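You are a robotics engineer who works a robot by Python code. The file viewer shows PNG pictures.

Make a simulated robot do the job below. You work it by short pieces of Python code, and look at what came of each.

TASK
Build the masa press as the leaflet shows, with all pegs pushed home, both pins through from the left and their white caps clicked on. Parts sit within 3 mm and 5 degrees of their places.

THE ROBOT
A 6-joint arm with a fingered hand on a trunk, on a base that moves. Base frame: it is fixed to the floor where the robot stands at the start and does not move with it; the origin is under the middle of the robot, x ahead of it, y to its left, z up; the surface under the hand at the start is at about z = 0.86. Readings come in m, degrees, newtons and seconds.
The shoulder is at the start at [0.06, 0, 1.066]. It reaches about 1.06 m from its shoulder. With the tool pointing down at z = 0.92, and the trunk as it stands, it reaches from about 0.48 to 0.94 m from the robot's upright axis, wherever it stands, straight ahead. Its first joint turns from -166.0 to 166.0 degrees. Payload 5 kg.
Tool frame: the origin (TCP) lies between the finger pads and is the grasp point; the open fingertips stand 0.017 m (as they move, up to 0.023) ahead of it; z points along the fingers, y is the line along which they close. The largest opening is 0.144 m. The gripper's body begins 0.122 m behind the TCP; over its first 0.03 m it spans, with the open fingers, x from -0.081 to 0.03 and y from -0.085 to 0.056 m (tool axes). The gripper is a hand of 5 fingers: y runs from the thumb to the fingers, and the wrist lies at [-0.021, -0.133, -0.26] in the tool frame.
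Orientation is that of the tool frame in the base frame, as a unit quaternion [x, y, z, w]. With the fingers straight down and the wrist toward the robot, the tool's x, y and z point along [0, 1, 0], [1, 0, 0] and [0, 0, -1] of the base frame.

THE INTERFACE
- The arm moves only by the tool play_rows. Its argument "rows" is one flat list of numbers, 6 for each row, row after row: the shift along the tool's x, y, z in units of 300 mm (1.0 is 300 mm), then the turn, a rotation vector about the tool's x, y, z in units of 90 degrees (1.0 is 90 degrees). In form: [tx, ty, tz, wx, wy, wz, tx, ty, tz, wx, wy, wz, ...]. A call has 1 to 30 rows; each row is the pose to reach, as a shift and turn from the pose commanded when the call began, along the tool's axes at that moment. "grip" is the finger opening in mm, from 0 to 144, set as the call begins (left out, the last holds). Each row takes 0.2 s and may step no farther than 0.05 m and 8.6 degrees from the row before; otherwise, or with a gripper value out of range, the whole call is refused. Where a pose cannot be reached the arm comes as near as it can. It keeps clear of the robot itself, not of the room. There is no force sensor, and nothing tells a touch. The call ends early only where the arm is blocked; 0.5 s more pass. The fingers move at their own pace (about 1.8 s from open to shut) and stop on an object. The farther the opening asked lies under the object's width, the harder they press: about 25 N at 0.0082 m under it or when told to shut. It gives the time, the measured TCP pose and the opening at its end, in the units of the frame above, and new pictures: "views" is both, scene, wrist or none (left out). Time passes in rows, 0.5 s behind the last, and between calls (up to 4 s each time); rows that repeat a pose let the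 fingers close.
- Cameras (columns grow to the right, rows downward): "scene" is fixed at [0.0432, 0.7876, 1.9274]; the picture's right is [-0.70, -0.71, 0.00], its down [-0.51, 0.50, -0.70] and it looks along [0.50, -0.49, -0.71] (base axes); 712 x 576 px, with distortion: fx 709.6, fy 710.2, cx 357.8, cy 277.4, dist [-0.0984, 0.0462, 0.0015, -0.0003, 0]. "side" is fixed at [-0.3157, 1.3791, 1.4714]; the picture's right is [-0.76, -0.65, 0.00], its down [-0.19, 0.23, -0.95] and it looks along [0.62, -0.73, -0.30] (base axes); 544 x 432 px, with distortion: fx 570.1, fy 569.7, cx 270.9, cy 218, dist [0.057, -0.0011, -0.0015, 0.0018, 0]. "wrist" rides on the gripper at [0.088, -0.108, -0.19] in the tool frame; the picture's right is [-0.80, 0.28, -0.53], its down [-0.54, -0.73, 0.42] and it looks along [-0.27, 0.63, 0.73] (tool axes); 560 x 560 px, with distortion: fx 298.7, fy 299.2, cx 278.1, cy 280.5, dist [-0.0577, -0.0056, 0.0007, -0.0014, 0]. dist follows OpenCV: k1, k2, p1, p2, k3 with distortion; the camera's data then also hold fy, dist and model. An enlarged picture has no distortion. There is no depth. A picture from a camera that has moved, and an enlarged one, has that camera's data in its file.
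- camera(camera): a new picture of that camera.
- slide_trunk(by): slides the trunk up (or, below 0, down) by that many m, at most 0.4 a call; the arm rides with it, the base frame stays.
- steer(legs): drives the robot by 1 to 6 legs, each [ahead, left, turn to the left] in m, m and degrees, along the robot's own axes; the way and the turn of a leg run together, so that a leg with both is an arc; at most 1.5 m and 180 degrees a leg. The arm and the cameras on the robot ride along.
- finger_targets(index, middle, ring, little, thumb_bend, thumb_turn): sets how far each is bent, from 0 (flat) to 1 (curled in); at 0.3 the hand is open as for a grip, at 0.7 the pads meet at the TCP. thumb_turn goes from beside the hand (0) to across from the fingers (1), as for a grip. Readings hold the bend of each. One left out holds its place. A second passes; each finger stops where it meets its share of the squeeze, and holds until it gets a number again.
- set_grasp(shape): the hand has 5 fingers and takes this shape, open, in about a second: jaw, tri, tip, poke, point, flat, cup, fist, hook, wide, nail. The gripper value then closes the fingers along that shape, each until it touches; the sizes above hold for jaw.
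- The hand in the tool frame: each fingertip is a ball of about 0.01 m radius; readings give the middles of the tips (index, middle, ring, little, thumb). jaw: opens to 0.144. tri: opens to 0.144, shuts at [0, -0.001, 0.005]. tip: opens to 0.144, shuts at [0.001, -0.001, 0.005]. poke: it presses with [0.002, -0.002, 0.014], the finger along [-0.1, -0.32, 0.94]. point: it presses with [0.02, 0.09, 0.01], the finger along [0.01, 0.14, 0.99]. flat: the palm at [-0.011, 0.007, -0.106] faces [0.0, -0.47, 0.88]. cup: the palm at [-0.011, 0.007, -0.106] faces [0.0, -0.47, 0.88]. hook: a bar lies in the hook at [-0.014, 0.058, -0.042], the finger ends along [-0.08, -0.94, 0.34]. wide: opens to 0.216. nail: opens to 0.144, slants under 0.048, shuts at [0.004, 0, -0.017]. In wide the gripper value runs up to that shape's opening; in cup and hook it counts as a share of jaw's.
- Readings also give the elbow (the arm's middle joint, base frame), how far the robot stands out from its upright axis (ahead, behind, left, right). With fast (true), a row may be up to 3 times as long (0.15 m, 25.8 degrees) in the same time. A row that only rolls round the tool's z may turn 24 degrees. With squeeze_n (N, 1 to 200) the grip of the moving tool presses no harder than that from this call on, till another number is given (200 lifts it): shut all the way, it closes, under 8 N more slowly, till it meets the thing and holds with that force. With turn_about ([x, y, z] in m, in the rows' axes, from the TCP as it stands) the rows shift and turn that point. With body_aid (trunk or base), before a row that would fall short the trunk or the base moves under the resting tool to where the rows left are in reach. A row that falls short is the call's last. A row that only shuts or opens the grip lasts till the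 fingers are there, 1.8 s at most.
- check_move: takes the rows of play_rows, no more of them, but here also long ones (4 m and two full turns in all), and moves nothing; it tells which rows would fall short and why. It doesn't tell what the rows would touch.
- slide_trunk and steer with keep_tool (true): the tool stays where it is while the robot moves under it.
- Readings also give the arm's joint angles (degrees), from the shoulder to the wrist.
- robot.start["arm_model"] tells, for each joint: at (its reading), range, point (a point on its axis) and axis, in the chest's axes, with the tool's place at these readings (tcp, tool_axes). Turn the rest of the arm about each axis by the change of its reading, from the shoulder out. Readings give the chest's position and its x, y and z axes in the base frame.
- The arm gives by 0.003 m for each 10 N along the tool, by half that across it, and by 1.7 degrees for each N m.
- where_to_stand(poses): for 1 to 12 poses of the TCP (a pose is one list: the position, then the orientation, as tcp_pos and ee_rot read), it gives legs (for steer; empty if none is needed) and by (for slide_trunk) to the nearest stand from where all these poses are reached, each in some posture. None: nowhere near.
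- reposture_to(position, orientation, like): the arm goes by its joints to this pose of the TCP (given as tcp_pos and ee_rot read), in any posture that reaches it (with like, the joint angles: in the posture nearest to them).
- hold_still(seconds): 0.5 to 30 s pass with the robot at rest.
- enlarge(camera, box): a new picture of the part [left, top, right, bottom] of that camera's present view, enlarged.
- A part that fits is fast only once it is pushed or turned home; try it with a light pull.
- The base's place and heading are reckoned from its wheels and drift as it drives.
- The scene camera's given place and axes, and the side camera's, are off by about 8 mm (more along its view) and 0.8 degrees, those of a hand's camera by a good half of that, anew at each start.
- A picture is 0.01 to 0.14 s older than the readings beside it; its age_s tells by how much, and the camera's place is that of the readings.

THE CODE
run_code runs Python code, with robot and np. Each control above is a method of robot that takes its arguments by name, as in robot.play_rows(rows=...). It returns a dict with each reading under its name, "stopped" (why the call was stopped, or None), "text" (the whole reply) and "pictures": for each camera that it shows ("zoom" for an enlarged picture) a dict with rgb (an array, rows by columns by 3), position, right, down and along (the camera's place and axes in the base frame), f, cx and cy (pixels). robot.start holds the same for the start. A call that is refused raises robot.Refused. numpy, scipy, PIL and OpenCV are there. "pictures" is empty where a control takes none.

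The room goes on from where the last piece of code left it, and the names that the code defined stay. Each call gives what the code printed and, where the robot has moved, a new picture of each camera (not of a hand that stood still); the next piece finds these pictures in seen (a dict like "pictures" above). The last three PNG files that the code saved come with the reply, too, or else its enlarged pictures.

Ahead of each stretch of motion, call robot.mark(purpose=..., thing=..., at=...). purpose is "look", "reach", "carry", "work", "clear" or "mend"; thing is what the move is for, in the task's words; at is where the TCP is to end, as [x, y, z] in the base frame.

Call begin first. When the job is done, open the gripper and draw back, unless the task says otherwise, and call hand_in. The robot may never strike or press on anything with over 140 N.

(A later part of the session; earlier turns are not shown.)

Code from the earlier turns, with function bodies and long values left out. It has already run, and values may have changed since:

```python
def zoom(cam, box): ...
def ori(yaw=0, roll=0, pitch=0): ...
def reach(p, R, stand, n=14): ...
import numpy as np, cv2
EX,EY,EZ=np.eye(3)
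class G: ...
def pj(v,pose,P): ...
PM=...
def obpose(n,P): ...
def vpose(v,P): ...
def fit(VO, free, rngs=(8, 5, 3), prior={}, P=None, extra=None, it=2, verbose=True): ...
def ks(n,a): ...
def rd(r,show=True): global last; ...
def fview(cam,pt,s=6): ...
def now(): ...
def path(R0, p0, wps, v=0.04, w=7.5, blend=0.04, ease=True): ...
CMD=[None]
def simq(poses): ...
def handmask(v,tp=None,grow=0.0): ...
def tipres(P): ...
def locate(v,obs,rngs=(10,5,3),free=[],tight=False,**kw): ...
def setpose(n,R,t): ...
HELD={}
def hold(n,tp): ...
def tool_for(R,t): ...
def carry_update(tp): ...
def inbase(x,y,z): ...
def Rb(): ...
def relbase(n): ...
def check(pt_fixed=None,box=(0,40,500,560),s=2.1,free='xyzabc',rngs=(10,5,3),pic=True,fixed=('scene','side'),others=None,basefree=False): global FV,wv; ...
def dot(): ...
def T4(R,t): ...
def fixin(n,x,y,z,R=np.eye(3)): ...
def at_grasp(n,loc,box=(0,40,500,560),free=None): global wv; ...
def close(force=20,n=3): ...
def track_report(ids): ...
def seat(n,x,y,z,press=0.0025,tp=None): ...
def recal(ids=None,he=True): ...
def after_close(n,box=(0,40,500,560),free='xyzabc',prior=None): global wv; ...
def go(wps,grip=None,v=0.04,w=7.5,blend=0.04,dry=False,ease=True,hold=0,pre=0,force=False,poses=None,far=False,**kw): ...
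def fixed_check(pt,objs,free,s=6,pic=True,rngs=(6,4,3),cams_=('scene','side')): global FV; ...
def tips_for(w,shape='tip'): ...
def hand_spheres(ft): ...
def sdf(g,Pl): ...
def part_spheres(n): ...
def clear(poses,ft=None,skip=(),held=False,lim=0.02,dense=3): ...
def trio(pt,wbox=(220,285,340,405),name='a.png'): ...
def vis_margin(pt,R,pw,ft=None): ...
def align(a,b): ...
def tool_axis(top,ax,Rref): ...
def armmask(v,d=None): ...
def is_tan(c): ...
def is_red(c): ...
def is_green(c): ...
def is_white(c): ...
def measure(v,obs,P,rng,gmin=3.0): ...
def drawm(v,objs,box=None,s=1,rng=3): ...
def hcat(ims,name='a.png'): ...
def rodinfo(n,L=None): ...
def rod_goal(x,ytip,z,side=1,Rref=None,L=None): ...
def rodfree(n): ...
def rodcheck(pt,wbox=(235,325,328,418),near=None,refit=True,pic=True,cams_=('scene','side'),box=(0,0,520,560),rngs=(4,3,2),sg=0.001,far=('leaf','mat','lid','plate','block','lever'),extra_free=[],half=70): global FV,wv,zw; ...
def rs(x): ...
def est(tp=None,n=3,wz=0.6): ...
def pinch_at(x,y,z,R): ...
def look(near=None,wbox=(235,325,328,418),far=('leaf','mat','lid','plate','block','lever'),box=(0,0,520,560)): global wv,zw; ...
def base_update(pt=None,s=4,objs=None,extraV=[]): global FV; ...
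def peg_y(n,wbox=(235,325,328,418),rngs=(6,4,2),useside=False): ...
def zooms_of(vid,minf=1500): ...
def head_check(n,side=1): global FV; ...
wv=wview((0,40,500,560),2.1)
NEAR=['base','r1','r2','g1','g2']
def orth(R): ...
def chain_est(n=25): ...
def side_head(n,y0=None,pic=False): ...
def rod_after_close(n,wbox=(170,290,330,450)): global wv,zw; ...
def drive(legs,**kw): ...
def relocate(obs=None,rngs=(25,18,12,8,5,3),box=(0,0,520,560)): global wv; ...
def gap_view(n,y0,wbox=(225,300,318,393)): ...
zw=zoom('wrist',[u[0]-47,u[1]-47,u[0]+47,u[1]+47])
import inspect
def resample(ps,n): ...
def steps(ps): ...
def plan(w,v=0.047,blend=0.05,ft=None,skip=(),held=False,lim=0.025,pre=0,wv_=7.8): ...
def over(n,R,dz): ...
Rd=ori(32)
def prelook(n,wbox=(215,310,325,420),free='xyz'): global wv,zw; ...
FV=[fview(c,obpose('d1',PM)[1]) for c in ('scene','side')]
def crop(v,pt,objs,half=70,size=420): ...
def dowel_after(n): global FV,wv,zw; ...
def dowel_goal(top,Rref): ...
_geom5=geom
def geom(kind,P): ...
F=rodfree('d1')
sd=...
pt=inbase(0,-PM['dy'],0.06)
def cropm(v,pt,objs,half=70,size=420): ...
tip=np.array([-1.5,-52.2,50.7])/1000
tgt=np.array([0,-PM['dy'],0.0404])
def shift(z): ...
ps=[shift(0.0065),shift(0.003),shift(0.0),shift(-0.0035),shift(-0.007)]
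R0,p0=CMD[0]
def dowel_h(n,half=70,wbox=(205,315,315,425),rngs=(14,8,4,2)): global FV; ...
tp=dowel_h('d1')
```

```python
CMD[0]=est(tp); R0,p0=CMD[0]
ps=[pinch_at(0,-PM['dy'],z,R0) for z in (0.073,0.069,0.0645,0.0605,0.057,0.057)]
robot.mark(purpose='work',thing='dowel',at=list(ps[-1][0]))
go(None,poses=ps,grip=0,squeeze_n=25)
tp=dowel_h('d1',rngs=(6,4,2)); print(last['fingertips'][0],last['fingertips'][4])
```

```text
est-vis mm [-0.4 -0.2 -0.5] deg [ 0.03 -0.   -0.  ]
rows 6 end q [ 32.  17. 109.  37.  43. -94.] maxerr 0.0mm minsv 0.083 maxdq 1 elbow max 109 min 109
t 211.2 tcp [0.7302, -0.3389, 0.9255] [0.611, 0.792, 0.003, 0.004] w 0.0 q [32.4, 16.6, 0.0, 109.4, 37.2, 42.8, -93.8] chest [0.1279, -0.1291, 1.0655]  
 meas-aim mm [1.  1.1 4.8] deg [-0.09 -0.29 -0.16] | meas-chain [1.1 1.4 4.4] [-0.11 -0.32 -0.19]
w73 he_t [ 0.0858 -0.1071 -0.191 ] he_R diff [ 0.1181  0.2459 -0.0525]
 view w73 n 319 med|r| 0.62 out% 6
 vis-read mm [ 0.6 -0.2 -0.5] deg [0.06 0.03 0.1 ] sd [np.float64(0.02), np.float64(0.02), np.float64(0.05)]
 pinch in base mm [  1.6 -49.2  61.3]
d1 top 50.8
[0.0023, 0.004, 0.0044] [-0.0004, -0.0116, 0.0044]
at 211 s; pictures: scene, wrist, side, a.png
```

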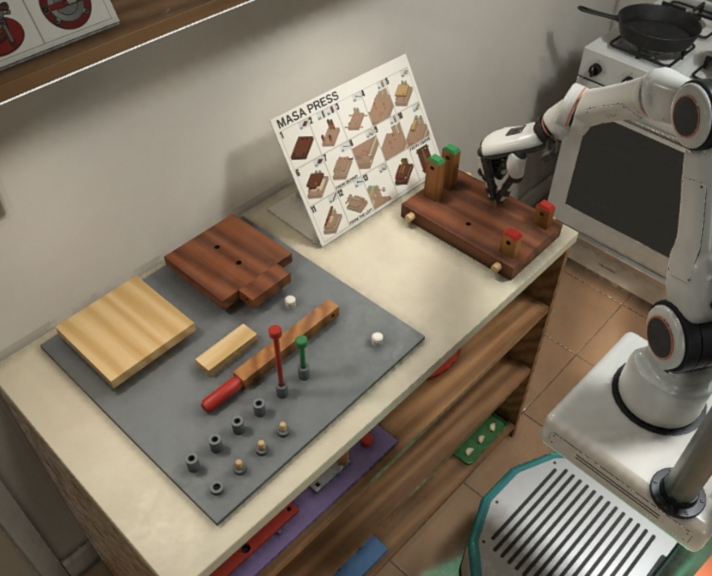

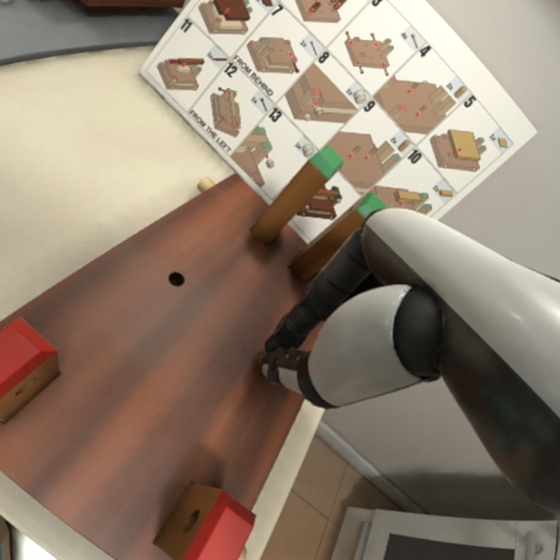

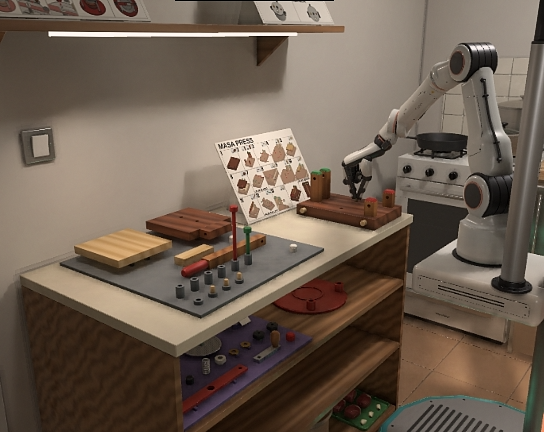

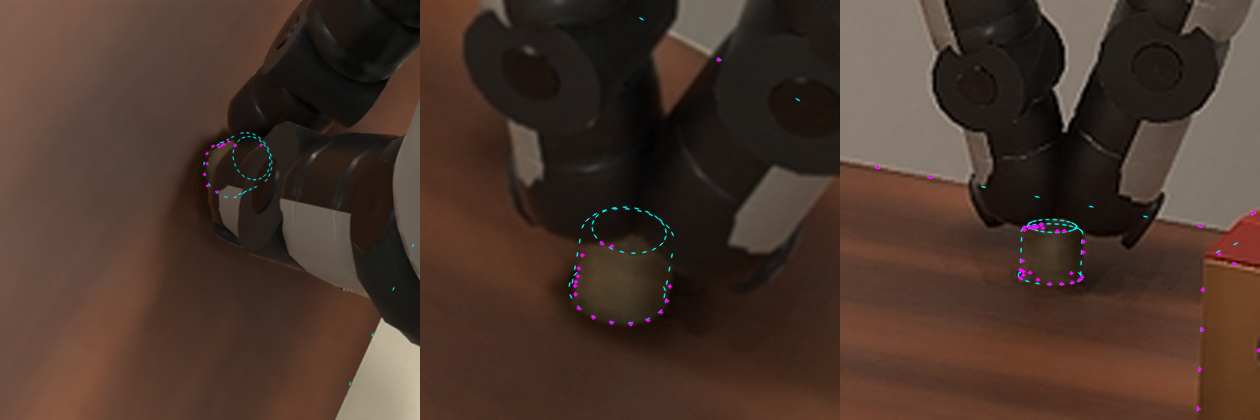

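```python
PM['d1.z']=0.0536
R0,p0=CMD[0]
w=[(p0+[0,0,0.05],R0),(np.array([0.70,-0.22,1.01]),ori(17,0,-8)),(np.array([0.58,0.15,1.02]),ori(24,0,-12)),(np.array([0.555,0.42,1.0]),ori(30,0,-5)),over('d2',Rd,0.055),over('d2',Rd,0.026)]
ps=plan(w,ft=tips_for(0.024),skip=('d1',),blend=0.04)
robot.mark(purpose='reach',thing='dowel',at=list(ps[-1][0]))
go(None,poses=ps,grip=24)
tp=prelook('d2',(190,320,310,440)); i0=drawm(zw,['d2','ds2','ps2','d3','ds3'])
pt=obpose('d1',PM)[1]; FV=[fview(c,pt) for c in ('scene','side')]
for v in FV: v.update(rd=last,col=True); handmask(v,tp); armmask(v)
fit([(v,['d1']+NEAR) for v in FV],ks('d1','z'),rngs=(6,4,2)); print(PM['d1.z'])
hcat([cv2.resize(i0,(420,420))]+[cropm(v,pt,['d1']+NEAR,70) for v in FV])
```

```text
n 23 maxstep 46.0 2.9 | rows 23 end q [-59.  36.  79. -39.  40.  36.] maxerr 0.0mm minsv 0.076 maxdq 9 elbow max 121 min 78
  [(20.0, 'd2', 'indextip', 22), (22.0, 'rpin', 'little', 17), (22.7, 'base', 'indextip', 0)]
rows 23 end q [-59.  36.  79. -39.  40.  36.] maxerr 0.0mm minsv 0.076 maxdq 9 elbow max 121 min 78
t 216.9 tcp [0.6142, 0.4952, 0.9273] [0.486, 0.874, 0.0, -0.002] w 0.0245 q [-58.9, 35.4, 0.0, 80.2, -39.2, 39.2, 36.9] chest [0.1287, -0.1266, 1.0649]  
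 meas-aim mm [-0.5 -2.3  0.8] deg [ 0.08  0.22 -0.13] | meas-chain [-0.4 -2.1  0.2] [ 0.06  0.17 -0.16]
w74 he_t [ 0.0876 -0.1092 -0.1897] he_R diff [-0.1733  0.094  -0.01  ]
 view w74 n 394 med|r| 0.45 out% 4
 vis-read mm [0.5 3.4 0.3] deg [-0.02 -0.14  0.  ] sd [np.float64(0.06), np.float64(0.04), np.float64(0.1)]
d2 origin in tool mm [-0.3 -0.6 32.1] tips [0.0009, 0.0225, 0.0061] [-0.0002, -0.0235, 0.004]
 view scene88 n 112 med|r| 0.73 out% 4
 view side88 n 318 med|r| 0.39 out% 0
0.05364141141707731
at 217 s; pictures: scene, wrist, side, a.png
```

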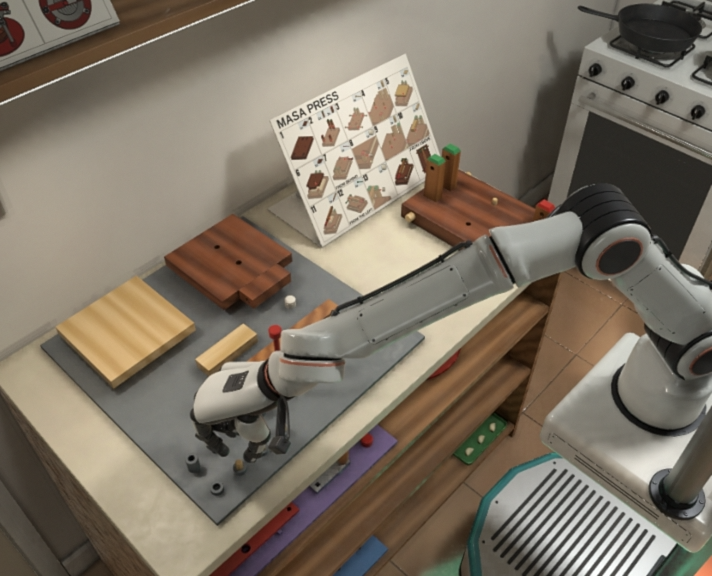

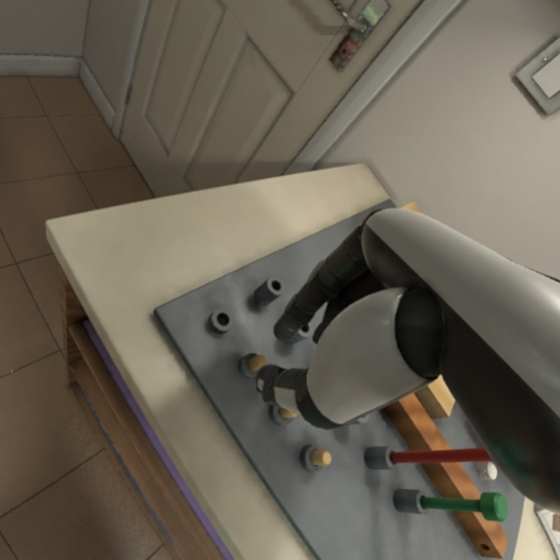

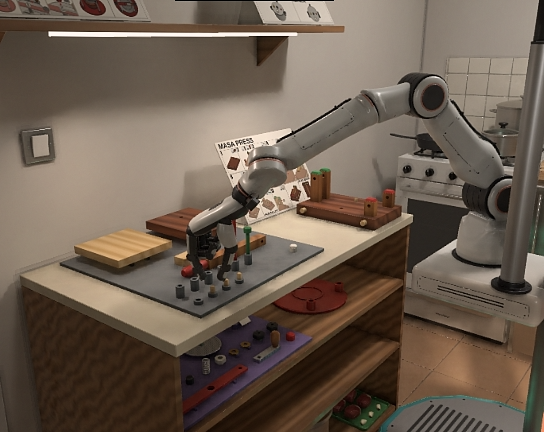

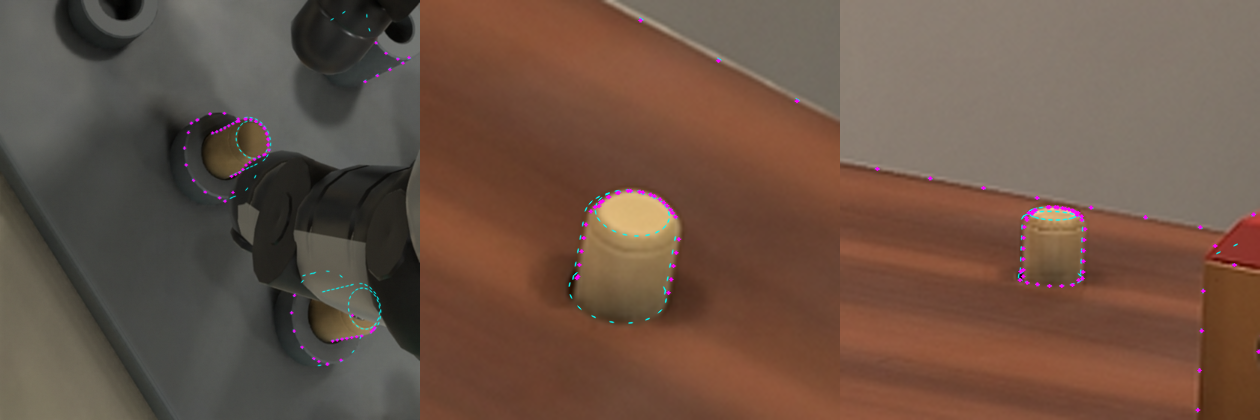

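```python
def pick_dowel(n,tp,Rd):
    CMD[0]=est(tp)
    g=over(n,Rd,-0.0045); mid=(np.r_[g[0][:2],g[0][2]+0.016],Rd)
    robot.mark(purpose='reach',thing='dowel',at=list(g[0]))
    go(None,poses=path(*CMD[0],[mid,g],v=0.011,blend=0.005))
    tp=prelook(n,(220,305,320,405)); d=tp[0].T@(obpose(n,PM)[1]-tp[1])
    if abs(d[0]-0.0005)<0.0016 and abs(d[1])<0.003 and -0.0015<d[2]<0.002:
        close(18,3); tp=dowel_after(n); return tp,True
    hcat([drawm(zw,[n])]); return tp,False
tp,ok=pick_dowel('d2',tp,Rd); print(ok)
```

```text
est-vis mm [-0.  -0.3 -0.1] deg [-0.01 -0.01  0.04]
rows 5 end q [-59.  38.  81. -41.  36.  41.] maxerr 0.0mm minsv 0.070 maxdq 1 elbow max 81 min 80
t 218.3 tcp [0.6164, 0.4962, 0.8961] [0.486, 0.874, 0.0, -0.001] w 0.0245 q [-58.8, 37.7, 0.0, 81.3, -40.8, 35.7, 40.8] chest [0.1287, -0.1265, 1.0649]  
 meas-aim mm [ 1.7 -1.3  0.1] deg [ 0.02  0.12 -0.13] | meas-chain [ 1.5 -0.   0.5] [ 0.05  0.14 -0.23]
w75 he_t [ 0.0879 -0.1093 -0.1895] he_R diff [-0.0286  0.2445 -0.0603]
 view w75 n 324 med|r| 0.52 out% 3
 vis-read mm [-0.2  2.7 -0.3] deg [0.02 0.02 0.03] sd [np.float64(0.06), np.float64(0.04), np.float64(0.09)]
d2 origin in tool mm [ 0.3 -2.   0.3] tips [0.0009, 0.0225, 0.0061] [-0.0002, -0.0235, 0.004]
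rows 3 end q [-59.  38.  81. -41.  36.  41.] maxerr 0.0mm minsv 0.070 maxdq 0 elbow max 81 min 81
t 220.2 tcp [0.6164, 0.4962, 0.8963] [0.486, 0.874, 0.0, -0.002] w 0.0094 q [-58.8, 37.6, 0.0, 81.3, -40.9, 35.7, 40.8] chest [0.1287, -0.1265, 1.0649]  
 meas-aim mm [ 1.7 -1.3  0.3] deg [ 0.08  0.22 -0.13] | meas-chain [1.2 0.  0.6] [ 0.11  0.24 -0.21]
 tips [0.0018, 0.0123, 0.0047] [0.0001, -0.0153, 0.0035]
w76 he_t [ 0.0882 -0.1095 -0.1893] he_R diff [-0.1003  0.1559 -0.0272]
 view w76 n 290 med|r| 0.51 out% 3
 vis-read mm [-0.2  2.6 -0.5] deg [-0.03 -0.1   0.01] sd [np.float64(0.06), np.float64(0.05), np.float64(0.1)]
held d2 t [ 0.0004 -0.002   0.0003] axes [[-0.528, 0.849, -0.002], [0.849, 0.528, 0.001], [0.002, -0.001, -1.0]]
True
at 220 s; pictures: scene, wrist, side, a.png
```

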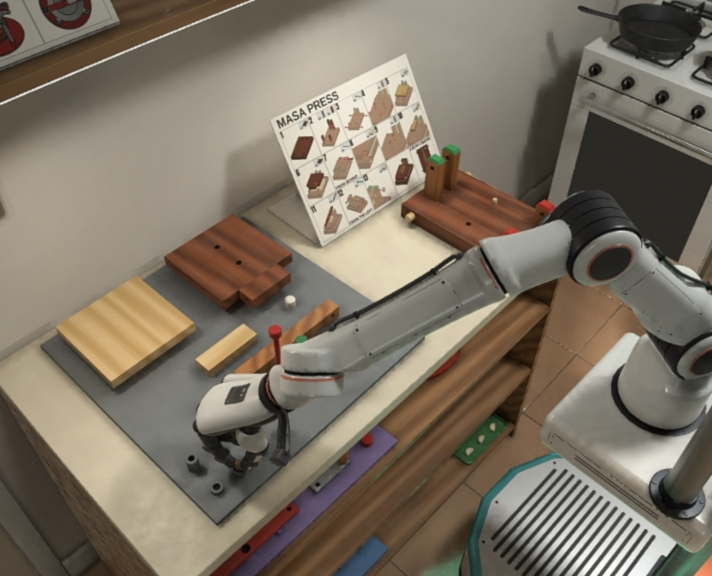

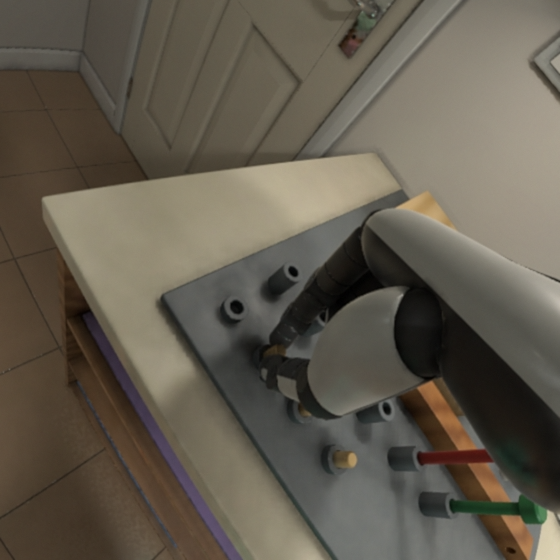

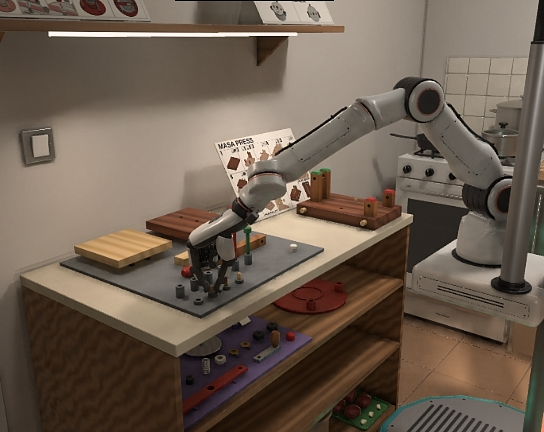

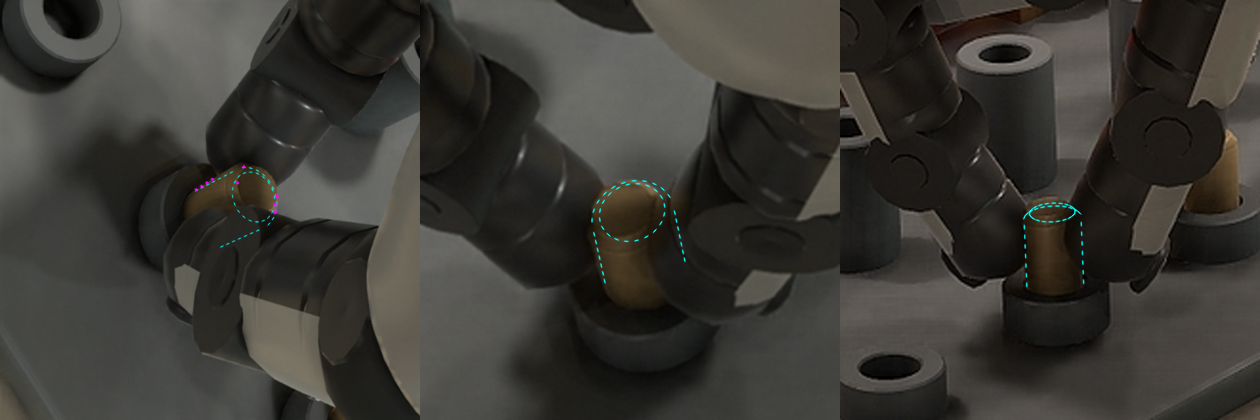

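```python
CMD[0]=est(tp); R0,p0=CMD[0]
Rh=ori(16)
g=dowel_goal(inbase(0,PM['dy'],0.0404+0.034),Rh)
lift=[(p0+[0,0,z],R0) for z in (0.005,0.013,0.024)]
w=[(p0+[0,0,0.055],R0),(np.array([0.555,0.42,1.0]),ori(30,0,-5)),(np.array([0.58,0.15,1.02]),ori(24,0,-12)),(np.array([0.69,-0.14,1.01]),ori(18,0,-8)),(g[0]+[0,0,0.04],g[1]),g]
ps=lift+path(lift[-1][1],lift[-1][0],w,0.047,7.8,0.04)
print(steps(ps)[0].max(),simq(ps)); print(clear(ps,held=True,lim=0.03,skip=('ds2',)))
robot.mark(purpose='carry',thing='dowel',at=list(g[0]))
go(None,poses=ps)
def dowel_check(n,pt,near=None,half=60):
    near=near or NEAR
    tp=rodcheck(pt,wbox=(205,315,315,425),refit=False,pic=False,near=near)
    for v in FV: handmask(v,tp,grow=-0.004)
    F=rodfree(n); fit([(zw,[n])]+[(v,[n]) for v in FV],F,rngs=(8,5,3,2),prior={k:(PM[k],0.002 if k[-1] in 'xyz' else 0.02) for k in F})
    top,tip=rodinfo(n)
    hcat([cv2.resize(drawm(zw,[n]+near),(420,420))]+[cropm(v,pt,[n]+near,half) for v in FV]); return tp,tip
tp,tip=dowel_check('d2',inbase(0,PM['dy'],0.057))
```

```text
est-vis mm [-0.5 -0.6  0.1] deg [-0.02 -0.04  0.05]
45.0 ('rows 24 end q [ 22.  10. 117.  37.  36. -83.] maxerr 0.0mm minsv 0.071 maxdq 10 elbow max 121 min 79', np.float64(0.0080774520020328))
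[(0.5, 'mat', 'PART', 0), (3.2, 'base', 'PART', 23), (10.7, 'table', 'PART', 0), (22.2, 'rpin', 'little', 7), (22.7, 'ps2', 'middle', 0), (26.3, 'ds1', 'indextip', 0), (26.3, 'g1', 'little', 23), (26.9, 'ds3', 'thumbtip', 0), (28.4, 'd3', 'thumbtip', 0), (29.4, 'g2', 'little', 23), (29.9, 'ps1', 'indextip', 0)]
rows 24 end q [ 22.  10. 117.  37.  36. -83.] maxerr 0.0mm minsv 0.071 maxdq 10 elbow max 121 min 79
t 226.3 tcp [0.7256, -0.2407, 0.9335] [0.601, 0.799, -0.002, 0.0] w 0.009 q [22.0, 9.1, 0.0, 117.6, 36.6, 35.9, -82.8] chest [0.1294, -0.1286, 1.0662]  
 meas-aim mm [-1.9 -1.7  0.1] deg [-0.29  0.05  0.12] | meas-chain [-1.3  0.4  0.1] [-0.2   0.13 -0.02]
w77 he_t [ 0.088  -0.1079 -0.19  ] he_R diff [0.116  0.1757 0.099 ]
 view w77 n 286 med|r| 0.54 out% 2
 vis-read mm [-1.   0.7 -0.4] deg [ 0.05  0.04 -0.08] sd [np.float64(0.02), np.float64(0.03), np.float64(0.07)]
  d2 top mm [-2.9 49.2 74.1] tip [-3.  49.1 48.1] axis [0.0017 0.0043 1.    ]
 view w77 n 28 med|r| 0.66 out% 7
 view scene91 n 40 med|r| 0.7 out% 5
 view side91 n 37 med|r| 1.14 out% 0
  d2 top mm [-2.1 50.1 75.3] tip [-2.5 48.8 49.3] axis [0.0183 0.0491 0.9986]
at 226 s; pictures: scene, wrist, side, a.png
```

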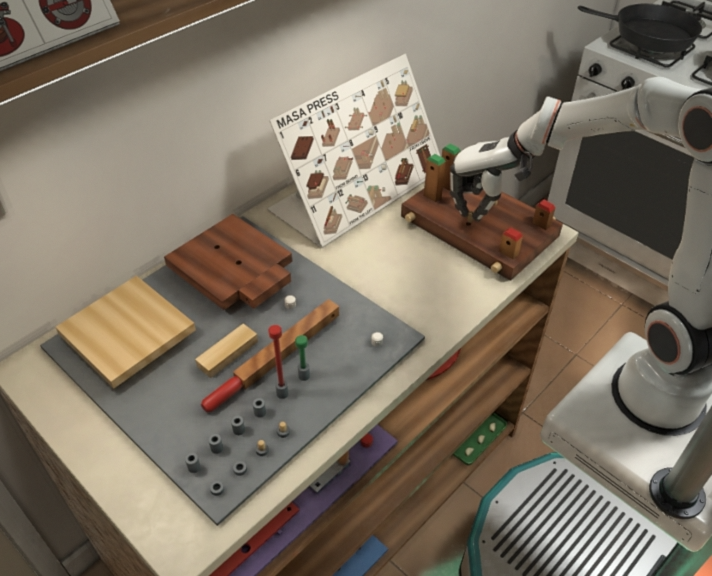

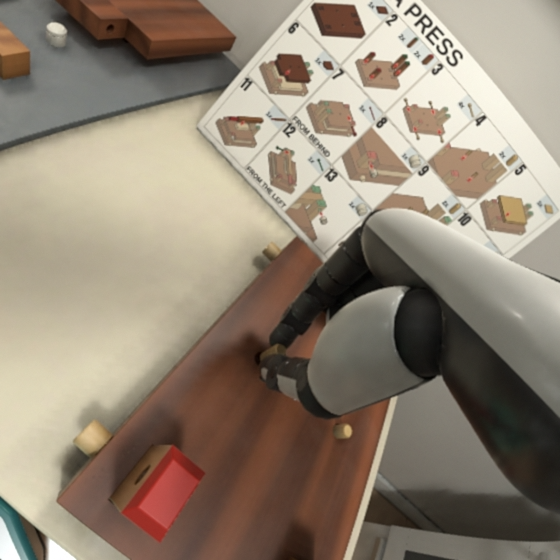

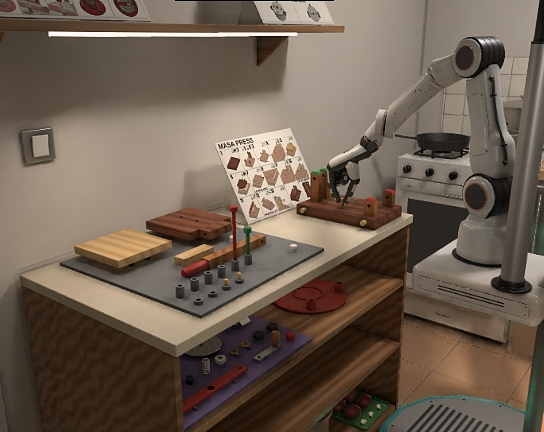

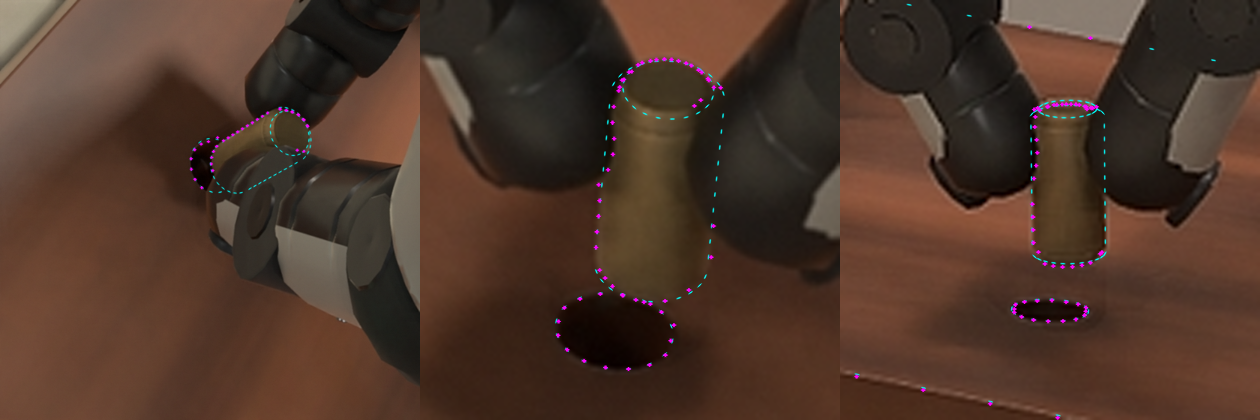

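```python
za=zoom('wrist',(50,395,140,485)); zb=zoom('wrist',(227,207,317,297))
for z in (za,zb): z.update(cam='wrist',id=wv['id'],st=wv['st'],rd=wv['rd'],col=True,rs=2,sig=1.0); handmask(z,grow=-0.003)
ib=[drawm(za,['base','peg2']),drawm(zb,['base','peg1'])]
def feed_dowel(tp,tip,tgt):
    CMD[0]=est(tp); R0,p0=CMD[0]; h=tip[2]-tgt[2]
    sh=lambda z:(tp[1]+Rb()@(tgt+[0,0,z]-tip),R0)
    ps=[sh(min(0.0055,h-0.002)),sh(0.0025),sh(-0.0005),sh(-0.0038),sh(-0.007)]
    robot.mark(purpose='work',thing='dowel',at=list(ps[-1][0])); go(None,poses=ps)
feed_dowel(tp,np.array([-2.6,48.9,49.0])/1000,np.array([0,PM['dy'],0.0404]))
tp=rodcheck(inbase(0,PM['dy'],0.05),wbox=(205,315,315,425),refit=False,half=80)
hcat(ib,'b.png')
```

```text
est-vis mm [ 0.5 -0.3  0.1] deg [ 0.03 -0.04  0.02]
rows 5 end q [ 22.  11. 118.  40.  34. -85.] maxerr 0.0mm minsv 0.066 maxdq 1 elbow max 118 min 118
t 227.4 tcp [0.728, -0.24, 0.9224] [0.601, 0.799, 0.003, 0.001] w 0.009 q [21.9, 10.6, 0.0, 117.9, 40.1, 34.4, -85.5] chest [0.1281, -0.1301, 1.0652]  
 meas-aim mm [ 0.9 -1.3  4.9] deg [ 0.31 -0.43  0.05] | meas-chain [-1.  -0.4  4.6] [ 0.19 -0.29 -0.01]
w78 he_t [ 0.0873 -0.1071 -0.1889] he_R diff [0.0338 0.0847 0.1556]
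 view w78 n 279 med|r| 0.54 out% 4
 vis-read mm [ 0.1  1.6 -0.8] deg [-0.04  0.08 -0.09] sd [np.float64(0.02), np.float64(0.03), np.float64(0.07)]
  d2 top mm [ 0.7 50.7 62.5] tip [ 0.8 50.7 36.5] axis [-0.0053 -0.0008  1.    ]
at 227 s; pictures: scene, wrist, side, a.png, b.png
```

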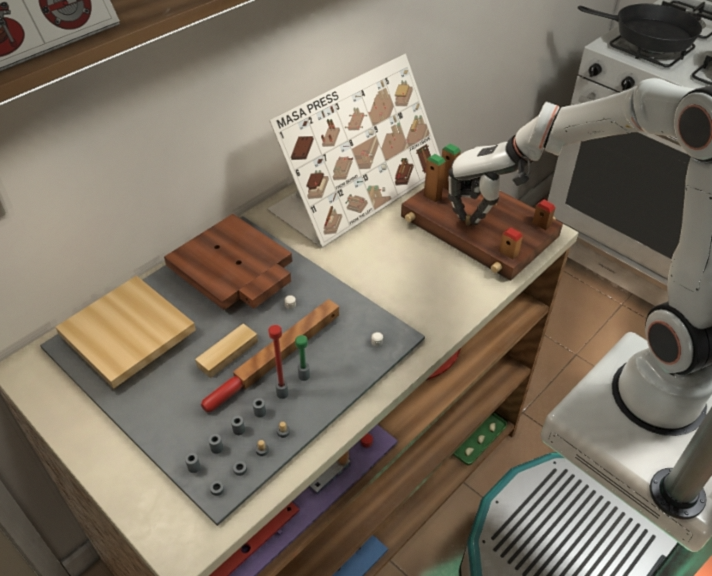

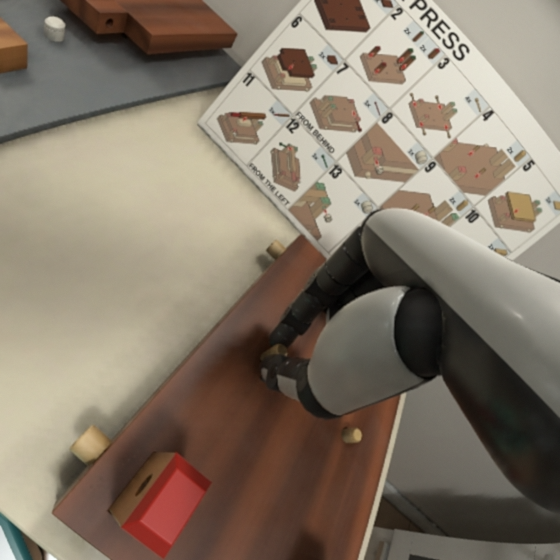

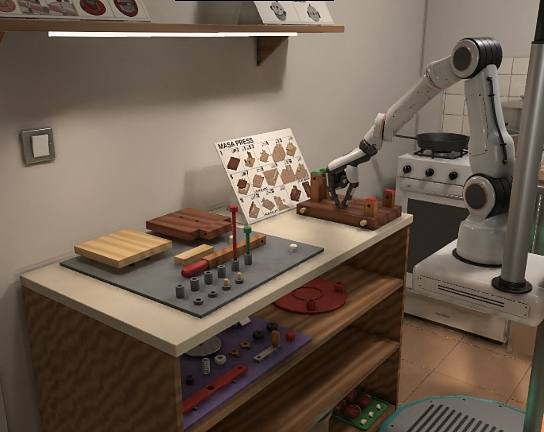

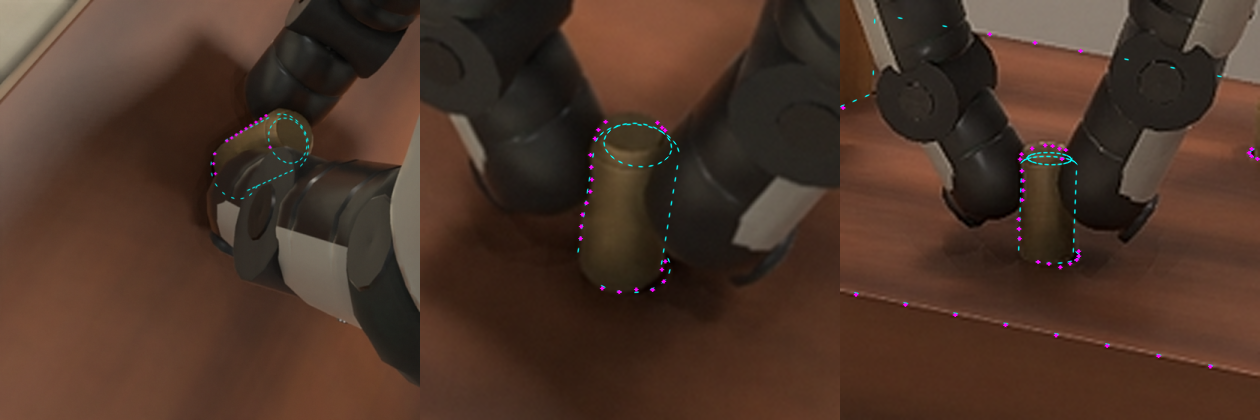

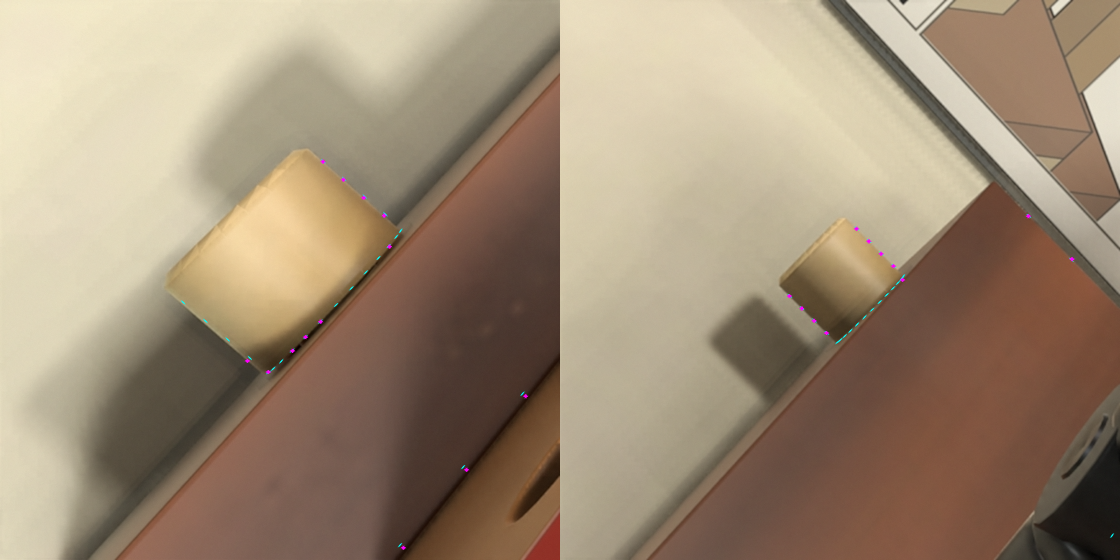

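```python
R0,p0=CMD[0]; d=Rb()@np.array([-0.0009,-0.0008,0])
ps=[(p0+0.5*d+[0,0,0.004],R0),(p0+d+[0,0,0.0058],R0),(p0+d+[0,0,0.003],R0),(p0+d,R0)]
robot.mark(purpose='mend',thing='dowel',at=list(ps[-1][0])); go(None,poses=ps)
tp=rodcheck(inbase(0,PM['dy'],0.05),wbox=(205,315,315,425),refit=False,half=80)
```

```text
rows 4 end q [ 22.  11. 118.  40.  34. -85.] maxerr 0.0mm minsv 0.067 maxdq 1 elbow max 118 min 118
t 228.5 tcp [0.728, -0.2393, 0.9174] [0.602, 0.799, 0.001, -0.001] w 0.0079 q [22.0, 11.0, 0.0, 118.1, 40.7, 34.3, -86.1] chest [0.1286, -0.1286, 1.0663]  
 meas-aim mm [ 1.7  0.2 -0.1] deg [ 0.26 -0.11 -0.04] | meas-chain [-0.1  0.9 -0.4] [ 0.15  0.04 -0.1 ]
w79 he_t [ 0.0862 -0.1083 -0.189 ] he_R diff [-0.183   0.2422 -0.0178]
 view w79 n 275 med|r| 0.56 out% 3
 vis-read mm [-0.1  0.6 -0.3] deg [ 0.1  -0.08 -0.02] sd [np.float64(0.02), np.float64(0.03), np.float64(0.06)]
  d2 top mm [ 0.4 50.4 58.1] tip [ 0.4 50.5 32.1] axis [-0.0026 -0.0024  1.    ]
at 228 s; pictures: scene, wrist, side, a.png
```

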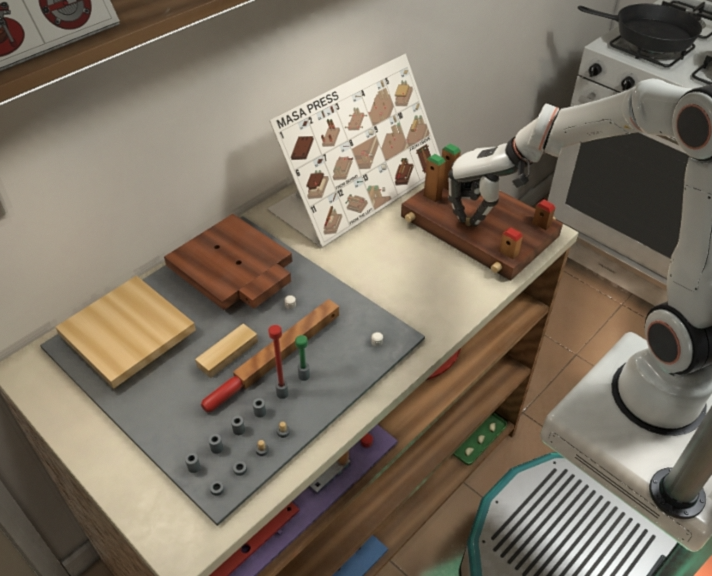

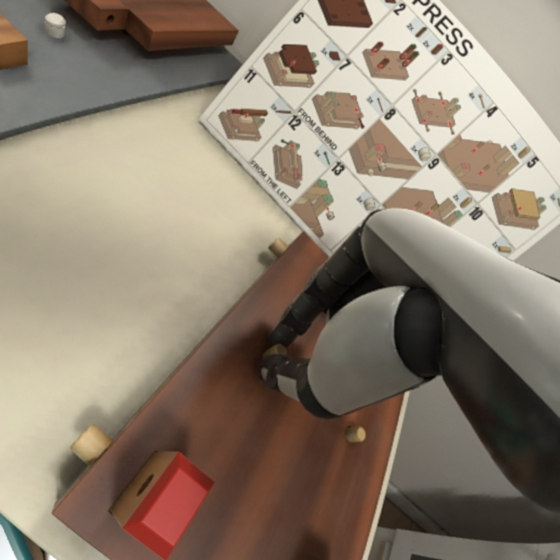

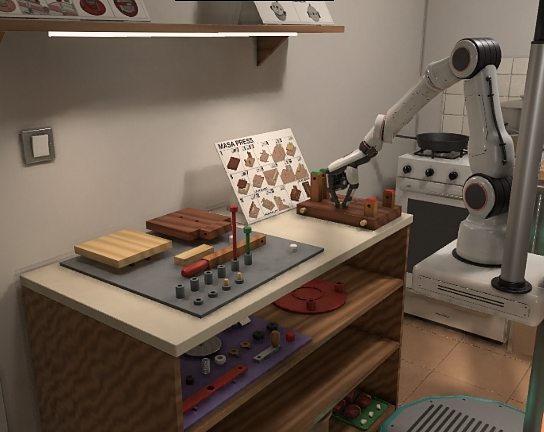

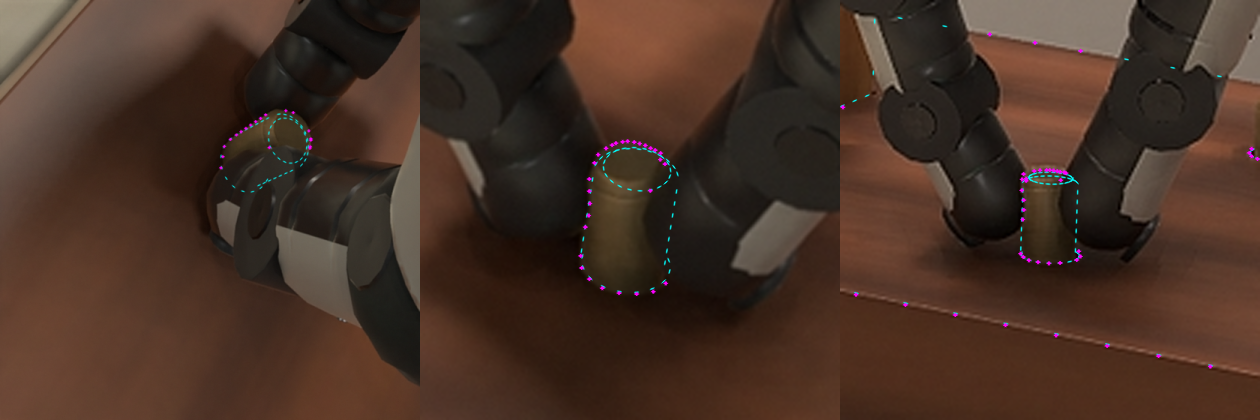

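```python
R0,p0=CMD[0]
robot.mark(purpose='clear',thing='dowel',at=list(p0+[0,0,0.019]))
go([(p0+[0,0,0.019],R0)],grip=22,v=0.011,pre=3)
HELD.clear(); fixin('d2',0,PM['dy'],0.055)
tp=dowel_h('d2')
if abs(PM['d2.z']-0.054)<0.006:
    CMD[0]=est(tp); R0,p0=CMD[0]
    ps=[pinch_at(0,PM['dy'],z,R0) for z in (0.072,0.069,0.0645,0.0605,0.0565,0.0565)]
    robot.mark(purpose='work',thing='dowel',at=list(ps[-1][0]))
    go(None,poses=ps,grip=0,squeeze_n=25); tp=look(wbox=None)
```

```text
rows 7 end q [ 22.   9. 117.  36.  36. -82.] maxerr 0.0mm minsv 0.067 maxdq 1 elbow max 118 min 117
t 231.2 tcp [0.7282, -0.24, 0.9365] [0.602, 0.799, 0.002, -0.001] w 0.0213 q [22.1, 9.3, 0.0, 117.1, 36.8, 36.4, -83.0] chest [0.1287, -0.1286, 1.0662]  
 meas-aim mm [ 1.9 -0.5 -0. ] deg [ 0.35 -0.18 -0.04] | meas-chain [ 0.1  0.1 -0.3] [ 0.24 -0.02 -0.08]
w80 he_t [ 0.0871 -0.1085 -0.1891] he_R diff [-0.0116  0.0934  0.0775]
 view w80 n 291 med|r| 0.5 out% 4
 vis-read mm [-0.1  0.5 -0.1] deg [ 0.   -0.05  0.02] sd [np.float64(0.02), np.float64(0.03), np.float64(0.07)]
 pinch in base mm [ 2.5 50.5 72.6]
d2 top 53.0
 est-vis mm [-0.2  0.1  0.9] deg [-0.05 -0.01 -0.  ]
rows 6 end q [ 22.  11. 118.  40.  34. -86.] maxerr 0.0mm minsv 0.067 maxdq 1 elbow max 118 min 117
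t 232.7 tcp [0.7278, -0.2405, 0.9254] [0.603, 0.798, 0.006, 0.002] w 0.0 q [22.2, 10.2, 0.0, 118.0, 40.1, 34.9, -85.8] chest [0.1283, -0.1285, 1.0664]  
 meas-aim mm [ 2.1 -0.6  5.1] deg [ 0.21 -0.49 -0.17] | meas-chain [1.8 0.2 5.6] [ 0.39 -0.54 -0.23]
w81 he_t [ 0.0874 -0.1086 -0.1892] he_R diff [ 0.1992 -0.0412 -0.0287]
 view w81 n 278 med|r| 0.53 out% 4
 vis-read mm [-0.6  0.6 -0.9] deg [-0.13  0.18  0.11] sd [np.float64(0.02), np.float64(0.03), np.float64(0.07)]
 pinch in base mm [ 1.5 50.1 60.8]
at 233 s; pictures: scene, wrist, side, a.png
```

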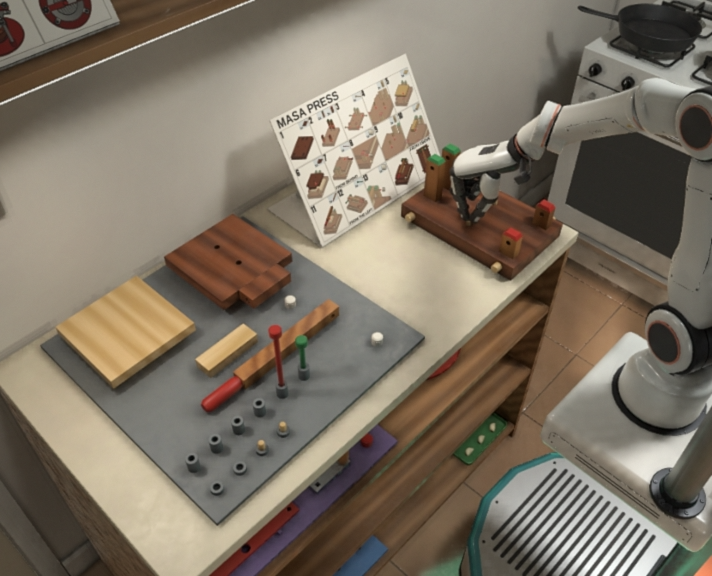

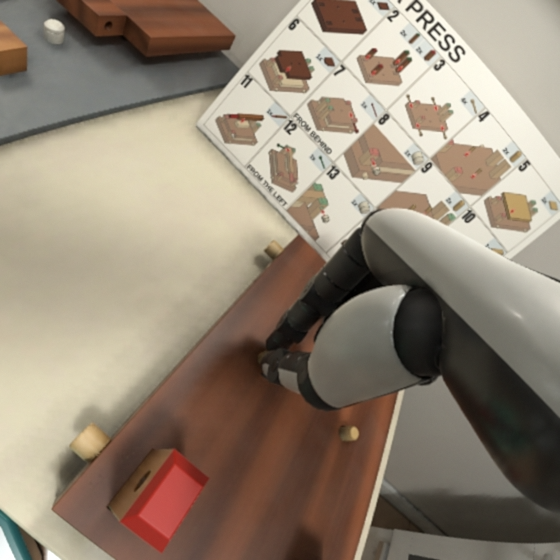

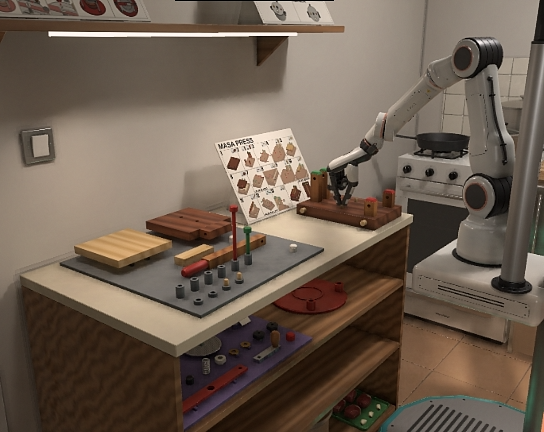

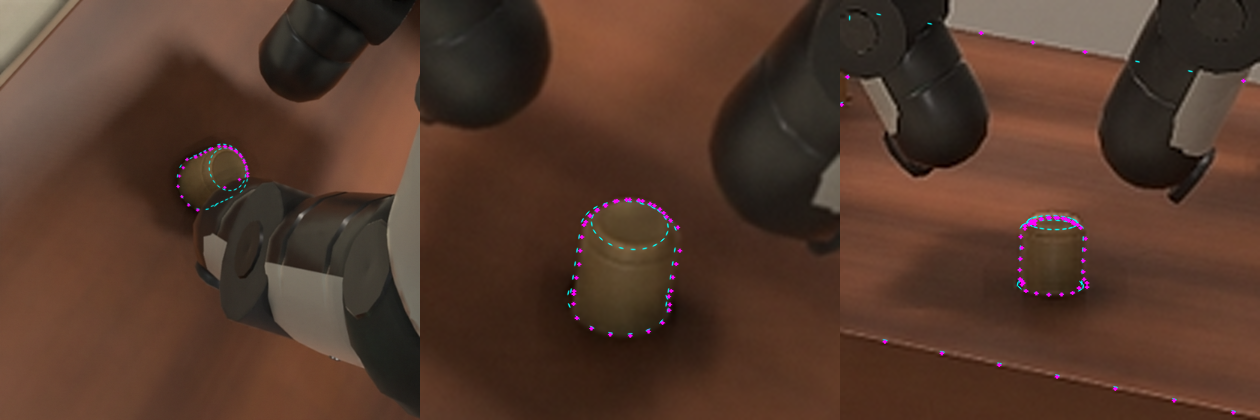

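```python
PM['d2.z']=0.0535
print(last['text'][:1500])
tp_=obpose('plate',PM)[1]; tl_=obpose('lid',PM)[1]
def tgt(yaw0,roll):
    return [(np.r_[tp_[:2],0.883],ori(yaw0+2.9,roll)),(inbase(0,0,0.0404+0.011-0.015),ori(yaw0+2.1,roll)),(np.r_[tl_[:2],0.885],ori(yaw0+3,roll)),(inbase(0,0,0.0404+0.0214+0.013-0.015),ori(yaw0+2.1,roll))]
for yaw0 in (-90,90):
  for sy in (0.1,0.2,0.3,0.4,0.5):
    for cz in (1.065,):
        o=[reach(p,R,(0.19,sy,0,cz)) for p,R in tgt(yaw0,0)]
        print(yaw0,sy,cz,[(r[0].astype(int).tolist(),float(r[1]),float(r[2])) for r in o])
print(robot.start['arm_model'])
```

```text
clock: 232.7
tcp_pos: [0.7278, -0.2405, 0.9254]
ee_rot: [0.603, 0.798, 0.006, 0.002]
width: 0.0
shape: tip
bend: [0.69, 0.94, 0.96, 0.97, 0.7, 1.0]
fingertips: [[0.0034, 0.0064, 0.0061], [-0.0119, -0.0048, -0.0699], [-0.0362, -0.0086, -0.0817], [-0.0523, -0.0111, -0.0904], [0.0007, -0.0112, 0.0035]]
joint angles: [22.2, 10.2, 0.0, 118.0, 40.1, 34.9, -85.8]
elbow: [0.2822, -0.1693, 1.4092]
joints allow a turn about the tool's z of: [10.0, -90.0]
trunk travel left (down, up): [-0.475, 0.115]
robot x, y, heading: [0.1283, -0.1338, -0.2]
stands out: [0.664, 0.319, 0.319, 0.319]
chest position: [0.1283, -0.1285, 1.0664]
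chest axes: [[1.0, -0.0018, -0.0005], [0.0018, 1.0, -0.0001], [0.0005, 0.0001, 1.0]]
-90 0.1 1.065 [([-36, 79, 11, -71, 129, 78], 0.1052, 0.016), ([30, 23, 105, -63, 49, 81], 0.0, 0.09), ([-19, 73, 20, -75, 119, 65], 0.005, 0.005), ([30, 21, 104, -61, 51, 77], 0.0, 0.094)]
-90 0.2 1.065 [([-30, 83, 2, -80, 135, 63], 0.0547, 0.003), ([38, 31, 93, -58, 46, 70], 0.0, 0.084), ([-12, 63, 39, -69, 103, 72], 0.0, 0.043), ([38, 29, 92, -56, 48, 66], 0.0, 0.087)]
-90 0.3 1.065 [([-23, 76, 15, -78, 125, 64], 0.0151, 0.013), ([45, 41, 77, -51, 47, 56], 0.0, 0.079), ([-4, 59, 47, -66, 94, 72], 0.0, 0.054), ([45, 39, 76, -50, 49, 53], 0.0, 0.081)]
-90 0.4 1.065 [([-16, 64, 38, -70, 108, 73], 0.0, 0.041), ([51, 56, 51, -44, 54, 39], 0.0, 0.062), ([4, 59, 46, -64, 88, 68], 0.0, 0.055), ([51, 54, 50, -44, 56, 36], 0.0, 0.06)]
-90 0.5 1.065 [([-9, 57, 50, -66, 96, 76], 0.0, 0.058), ([55, 78, 10, -40, 70, 18], 0.035, 0.019), ([12, 63, 39, -63, 85, 61], 0.0, 0.044), ([55, 78, 8, -40, 74, 16], 0.0376, 0.013)]
90 0.1 1.065 [([-18, 79, 11, 6, 96, -106], 0.0412, 0.019), ([46, 58, 47, -22, 129, -172], 0.0689, 0.053), ([1, 79, 9, -1, 114, -129], 0.0199, 0.016), ([46, 57, 46, -24, 133, -172], 0.077, 0.05)]
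90 0.2 1.065 [([-11, 77, 13, 5, 102, -115], 0.0198, 0.019), ([51, 83, 2, -39, 160, -172], 0.146, 0.002), ([8, 72, 22, 0, 112, -138], 0.0242, 0.002), ([51, 73, 17, -27, 146, -168], 0.1572, 0.008)]
90 0.3 1.065 [([-3, 75, 18, 3, 106, -125], 0.0074, 0.01), ([56, 77, 13, -22, 141, -169], 0.1786, 0.015), ([15, 80, 9, -8, 125, -146], 0.0447, 0.015), ([56, 75, 13, -22, 142, -169], 0.1813, 0.015)]
90 0.4 1.065 [([4, 75, 17, 0, 113, -134], 0.0083, 0.012), ([59, 72, 22, -15, 131, -169], 0.2185, 0.003), ([22, 76, 16, -7, 124, -152], 0.0724, 0.013), ([59, 72, 20, -15, 134, -169], 0.2248, 0.006)]
90 0.5 1.065 [([11, 81, 6, -7, 124, -143], 0.0201, 0.011), ([62, 78, 11, -18, 133, -172], 0.2756, 0.019), ([28, 81, 7, -12, 131, -156], 0.1104, 0.012), ([62, 78, 9, -17, 138, -172], 0.2906, 0.016)]
{'at': [4.63, -15.51, 0.0, 113.8, -9.84, 52.29, -20.3], 'range': [[-164.0, 164.0], [-84.0, 118.0], [0.0, 0.0], [2.0, 147.0], [-164.0, 164.0], [-164.0, 164.0], [-172.0, 172.0]], 'point': [[0.0596, -0.0003, -0.1714], [0.0595, -0.0004, 0.0003], [0.0312, 0.0019, 0.1025], [0.0027, 0.0041, 0.3516], [0.1378, -0.0069, 0.3714], [0.413, -0.0291, 0.3313], [0.4551, -0.0291, 0.2754]], 'axis': [[0.0004, 0.0004, -1.0], [0.0806, 0.9967, 0.0004], [0.0, 0.0, 0.0], [0.0806, 0.9967, 0.0004], [0.9864, -0.0797, -0.1437], [0.541, 0.8123, -0.2181], [0.6023, 0.0004, -0.7983]], 'slides': [False, False, False, False, False, False, False], 'tcp': [0.5465, -0.0077, 0.0712], 'tool_axes': [[-0.0001, 1.0, 0.0004], [1.0, 0.0001, 0.0006], [0.0006, 0.0004, -1.0]]}
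at 233 s; pictures: none, as the robot has not moved
```

```python
R0,p0=CMD[0]
Rp=ori(-87,4)
for mid in [ori(-35,0,-15),ori(-35,0,-25),ori(-35,10,-10)]:
    w=[(p0+[0,0,0.06],R0),(np.array([0.74,-0.19,1.07]),mid),(np.array([0.81,-0.07,1.11]),Rp)]
    ps=plan(w,blend=0.04,skip=('d2',),lim=0.06)
```

```text
n 17 maxstep 32.0 7.6 | rows 17 end q [-18.  27.  68. -74. 113.  70.] maxerr 0.0mm minsv 0.071 maxdq 18 elbow max 117 min 68
  [(22.1, 'base', 'indextip', 0), (28.4, 'g1', 'little', 0), (30.8, 'g2', 'little', 0)]
n 18 maxstep 32.0 7.6 | rows 18 end q [-18.  27.  68. -74. 113.  70.] maxerr 0.0mm minsv 0.071 maxdq 17 elbow max 117 min 68
  [(22.0, 'base', 'indextip', 0), (28.4, 'g1', 'little', 0), (30.8, 'g2', 'little', 1)]
n 17 maxstep 32.0 7.5 | rows 17 end q [-18.  27.  68. -74. 113.  70.] maxerr 0.0mm minsv 0.071 maxdq 15 elbow max 117 min 68
  [(21.9, 'base', 'indextip', 0), (28.4, 'g1', 'little', 0), (30.8, 'g2', 'little', 0)]
at 233 s; pictures: none, as the robot has not moved
```

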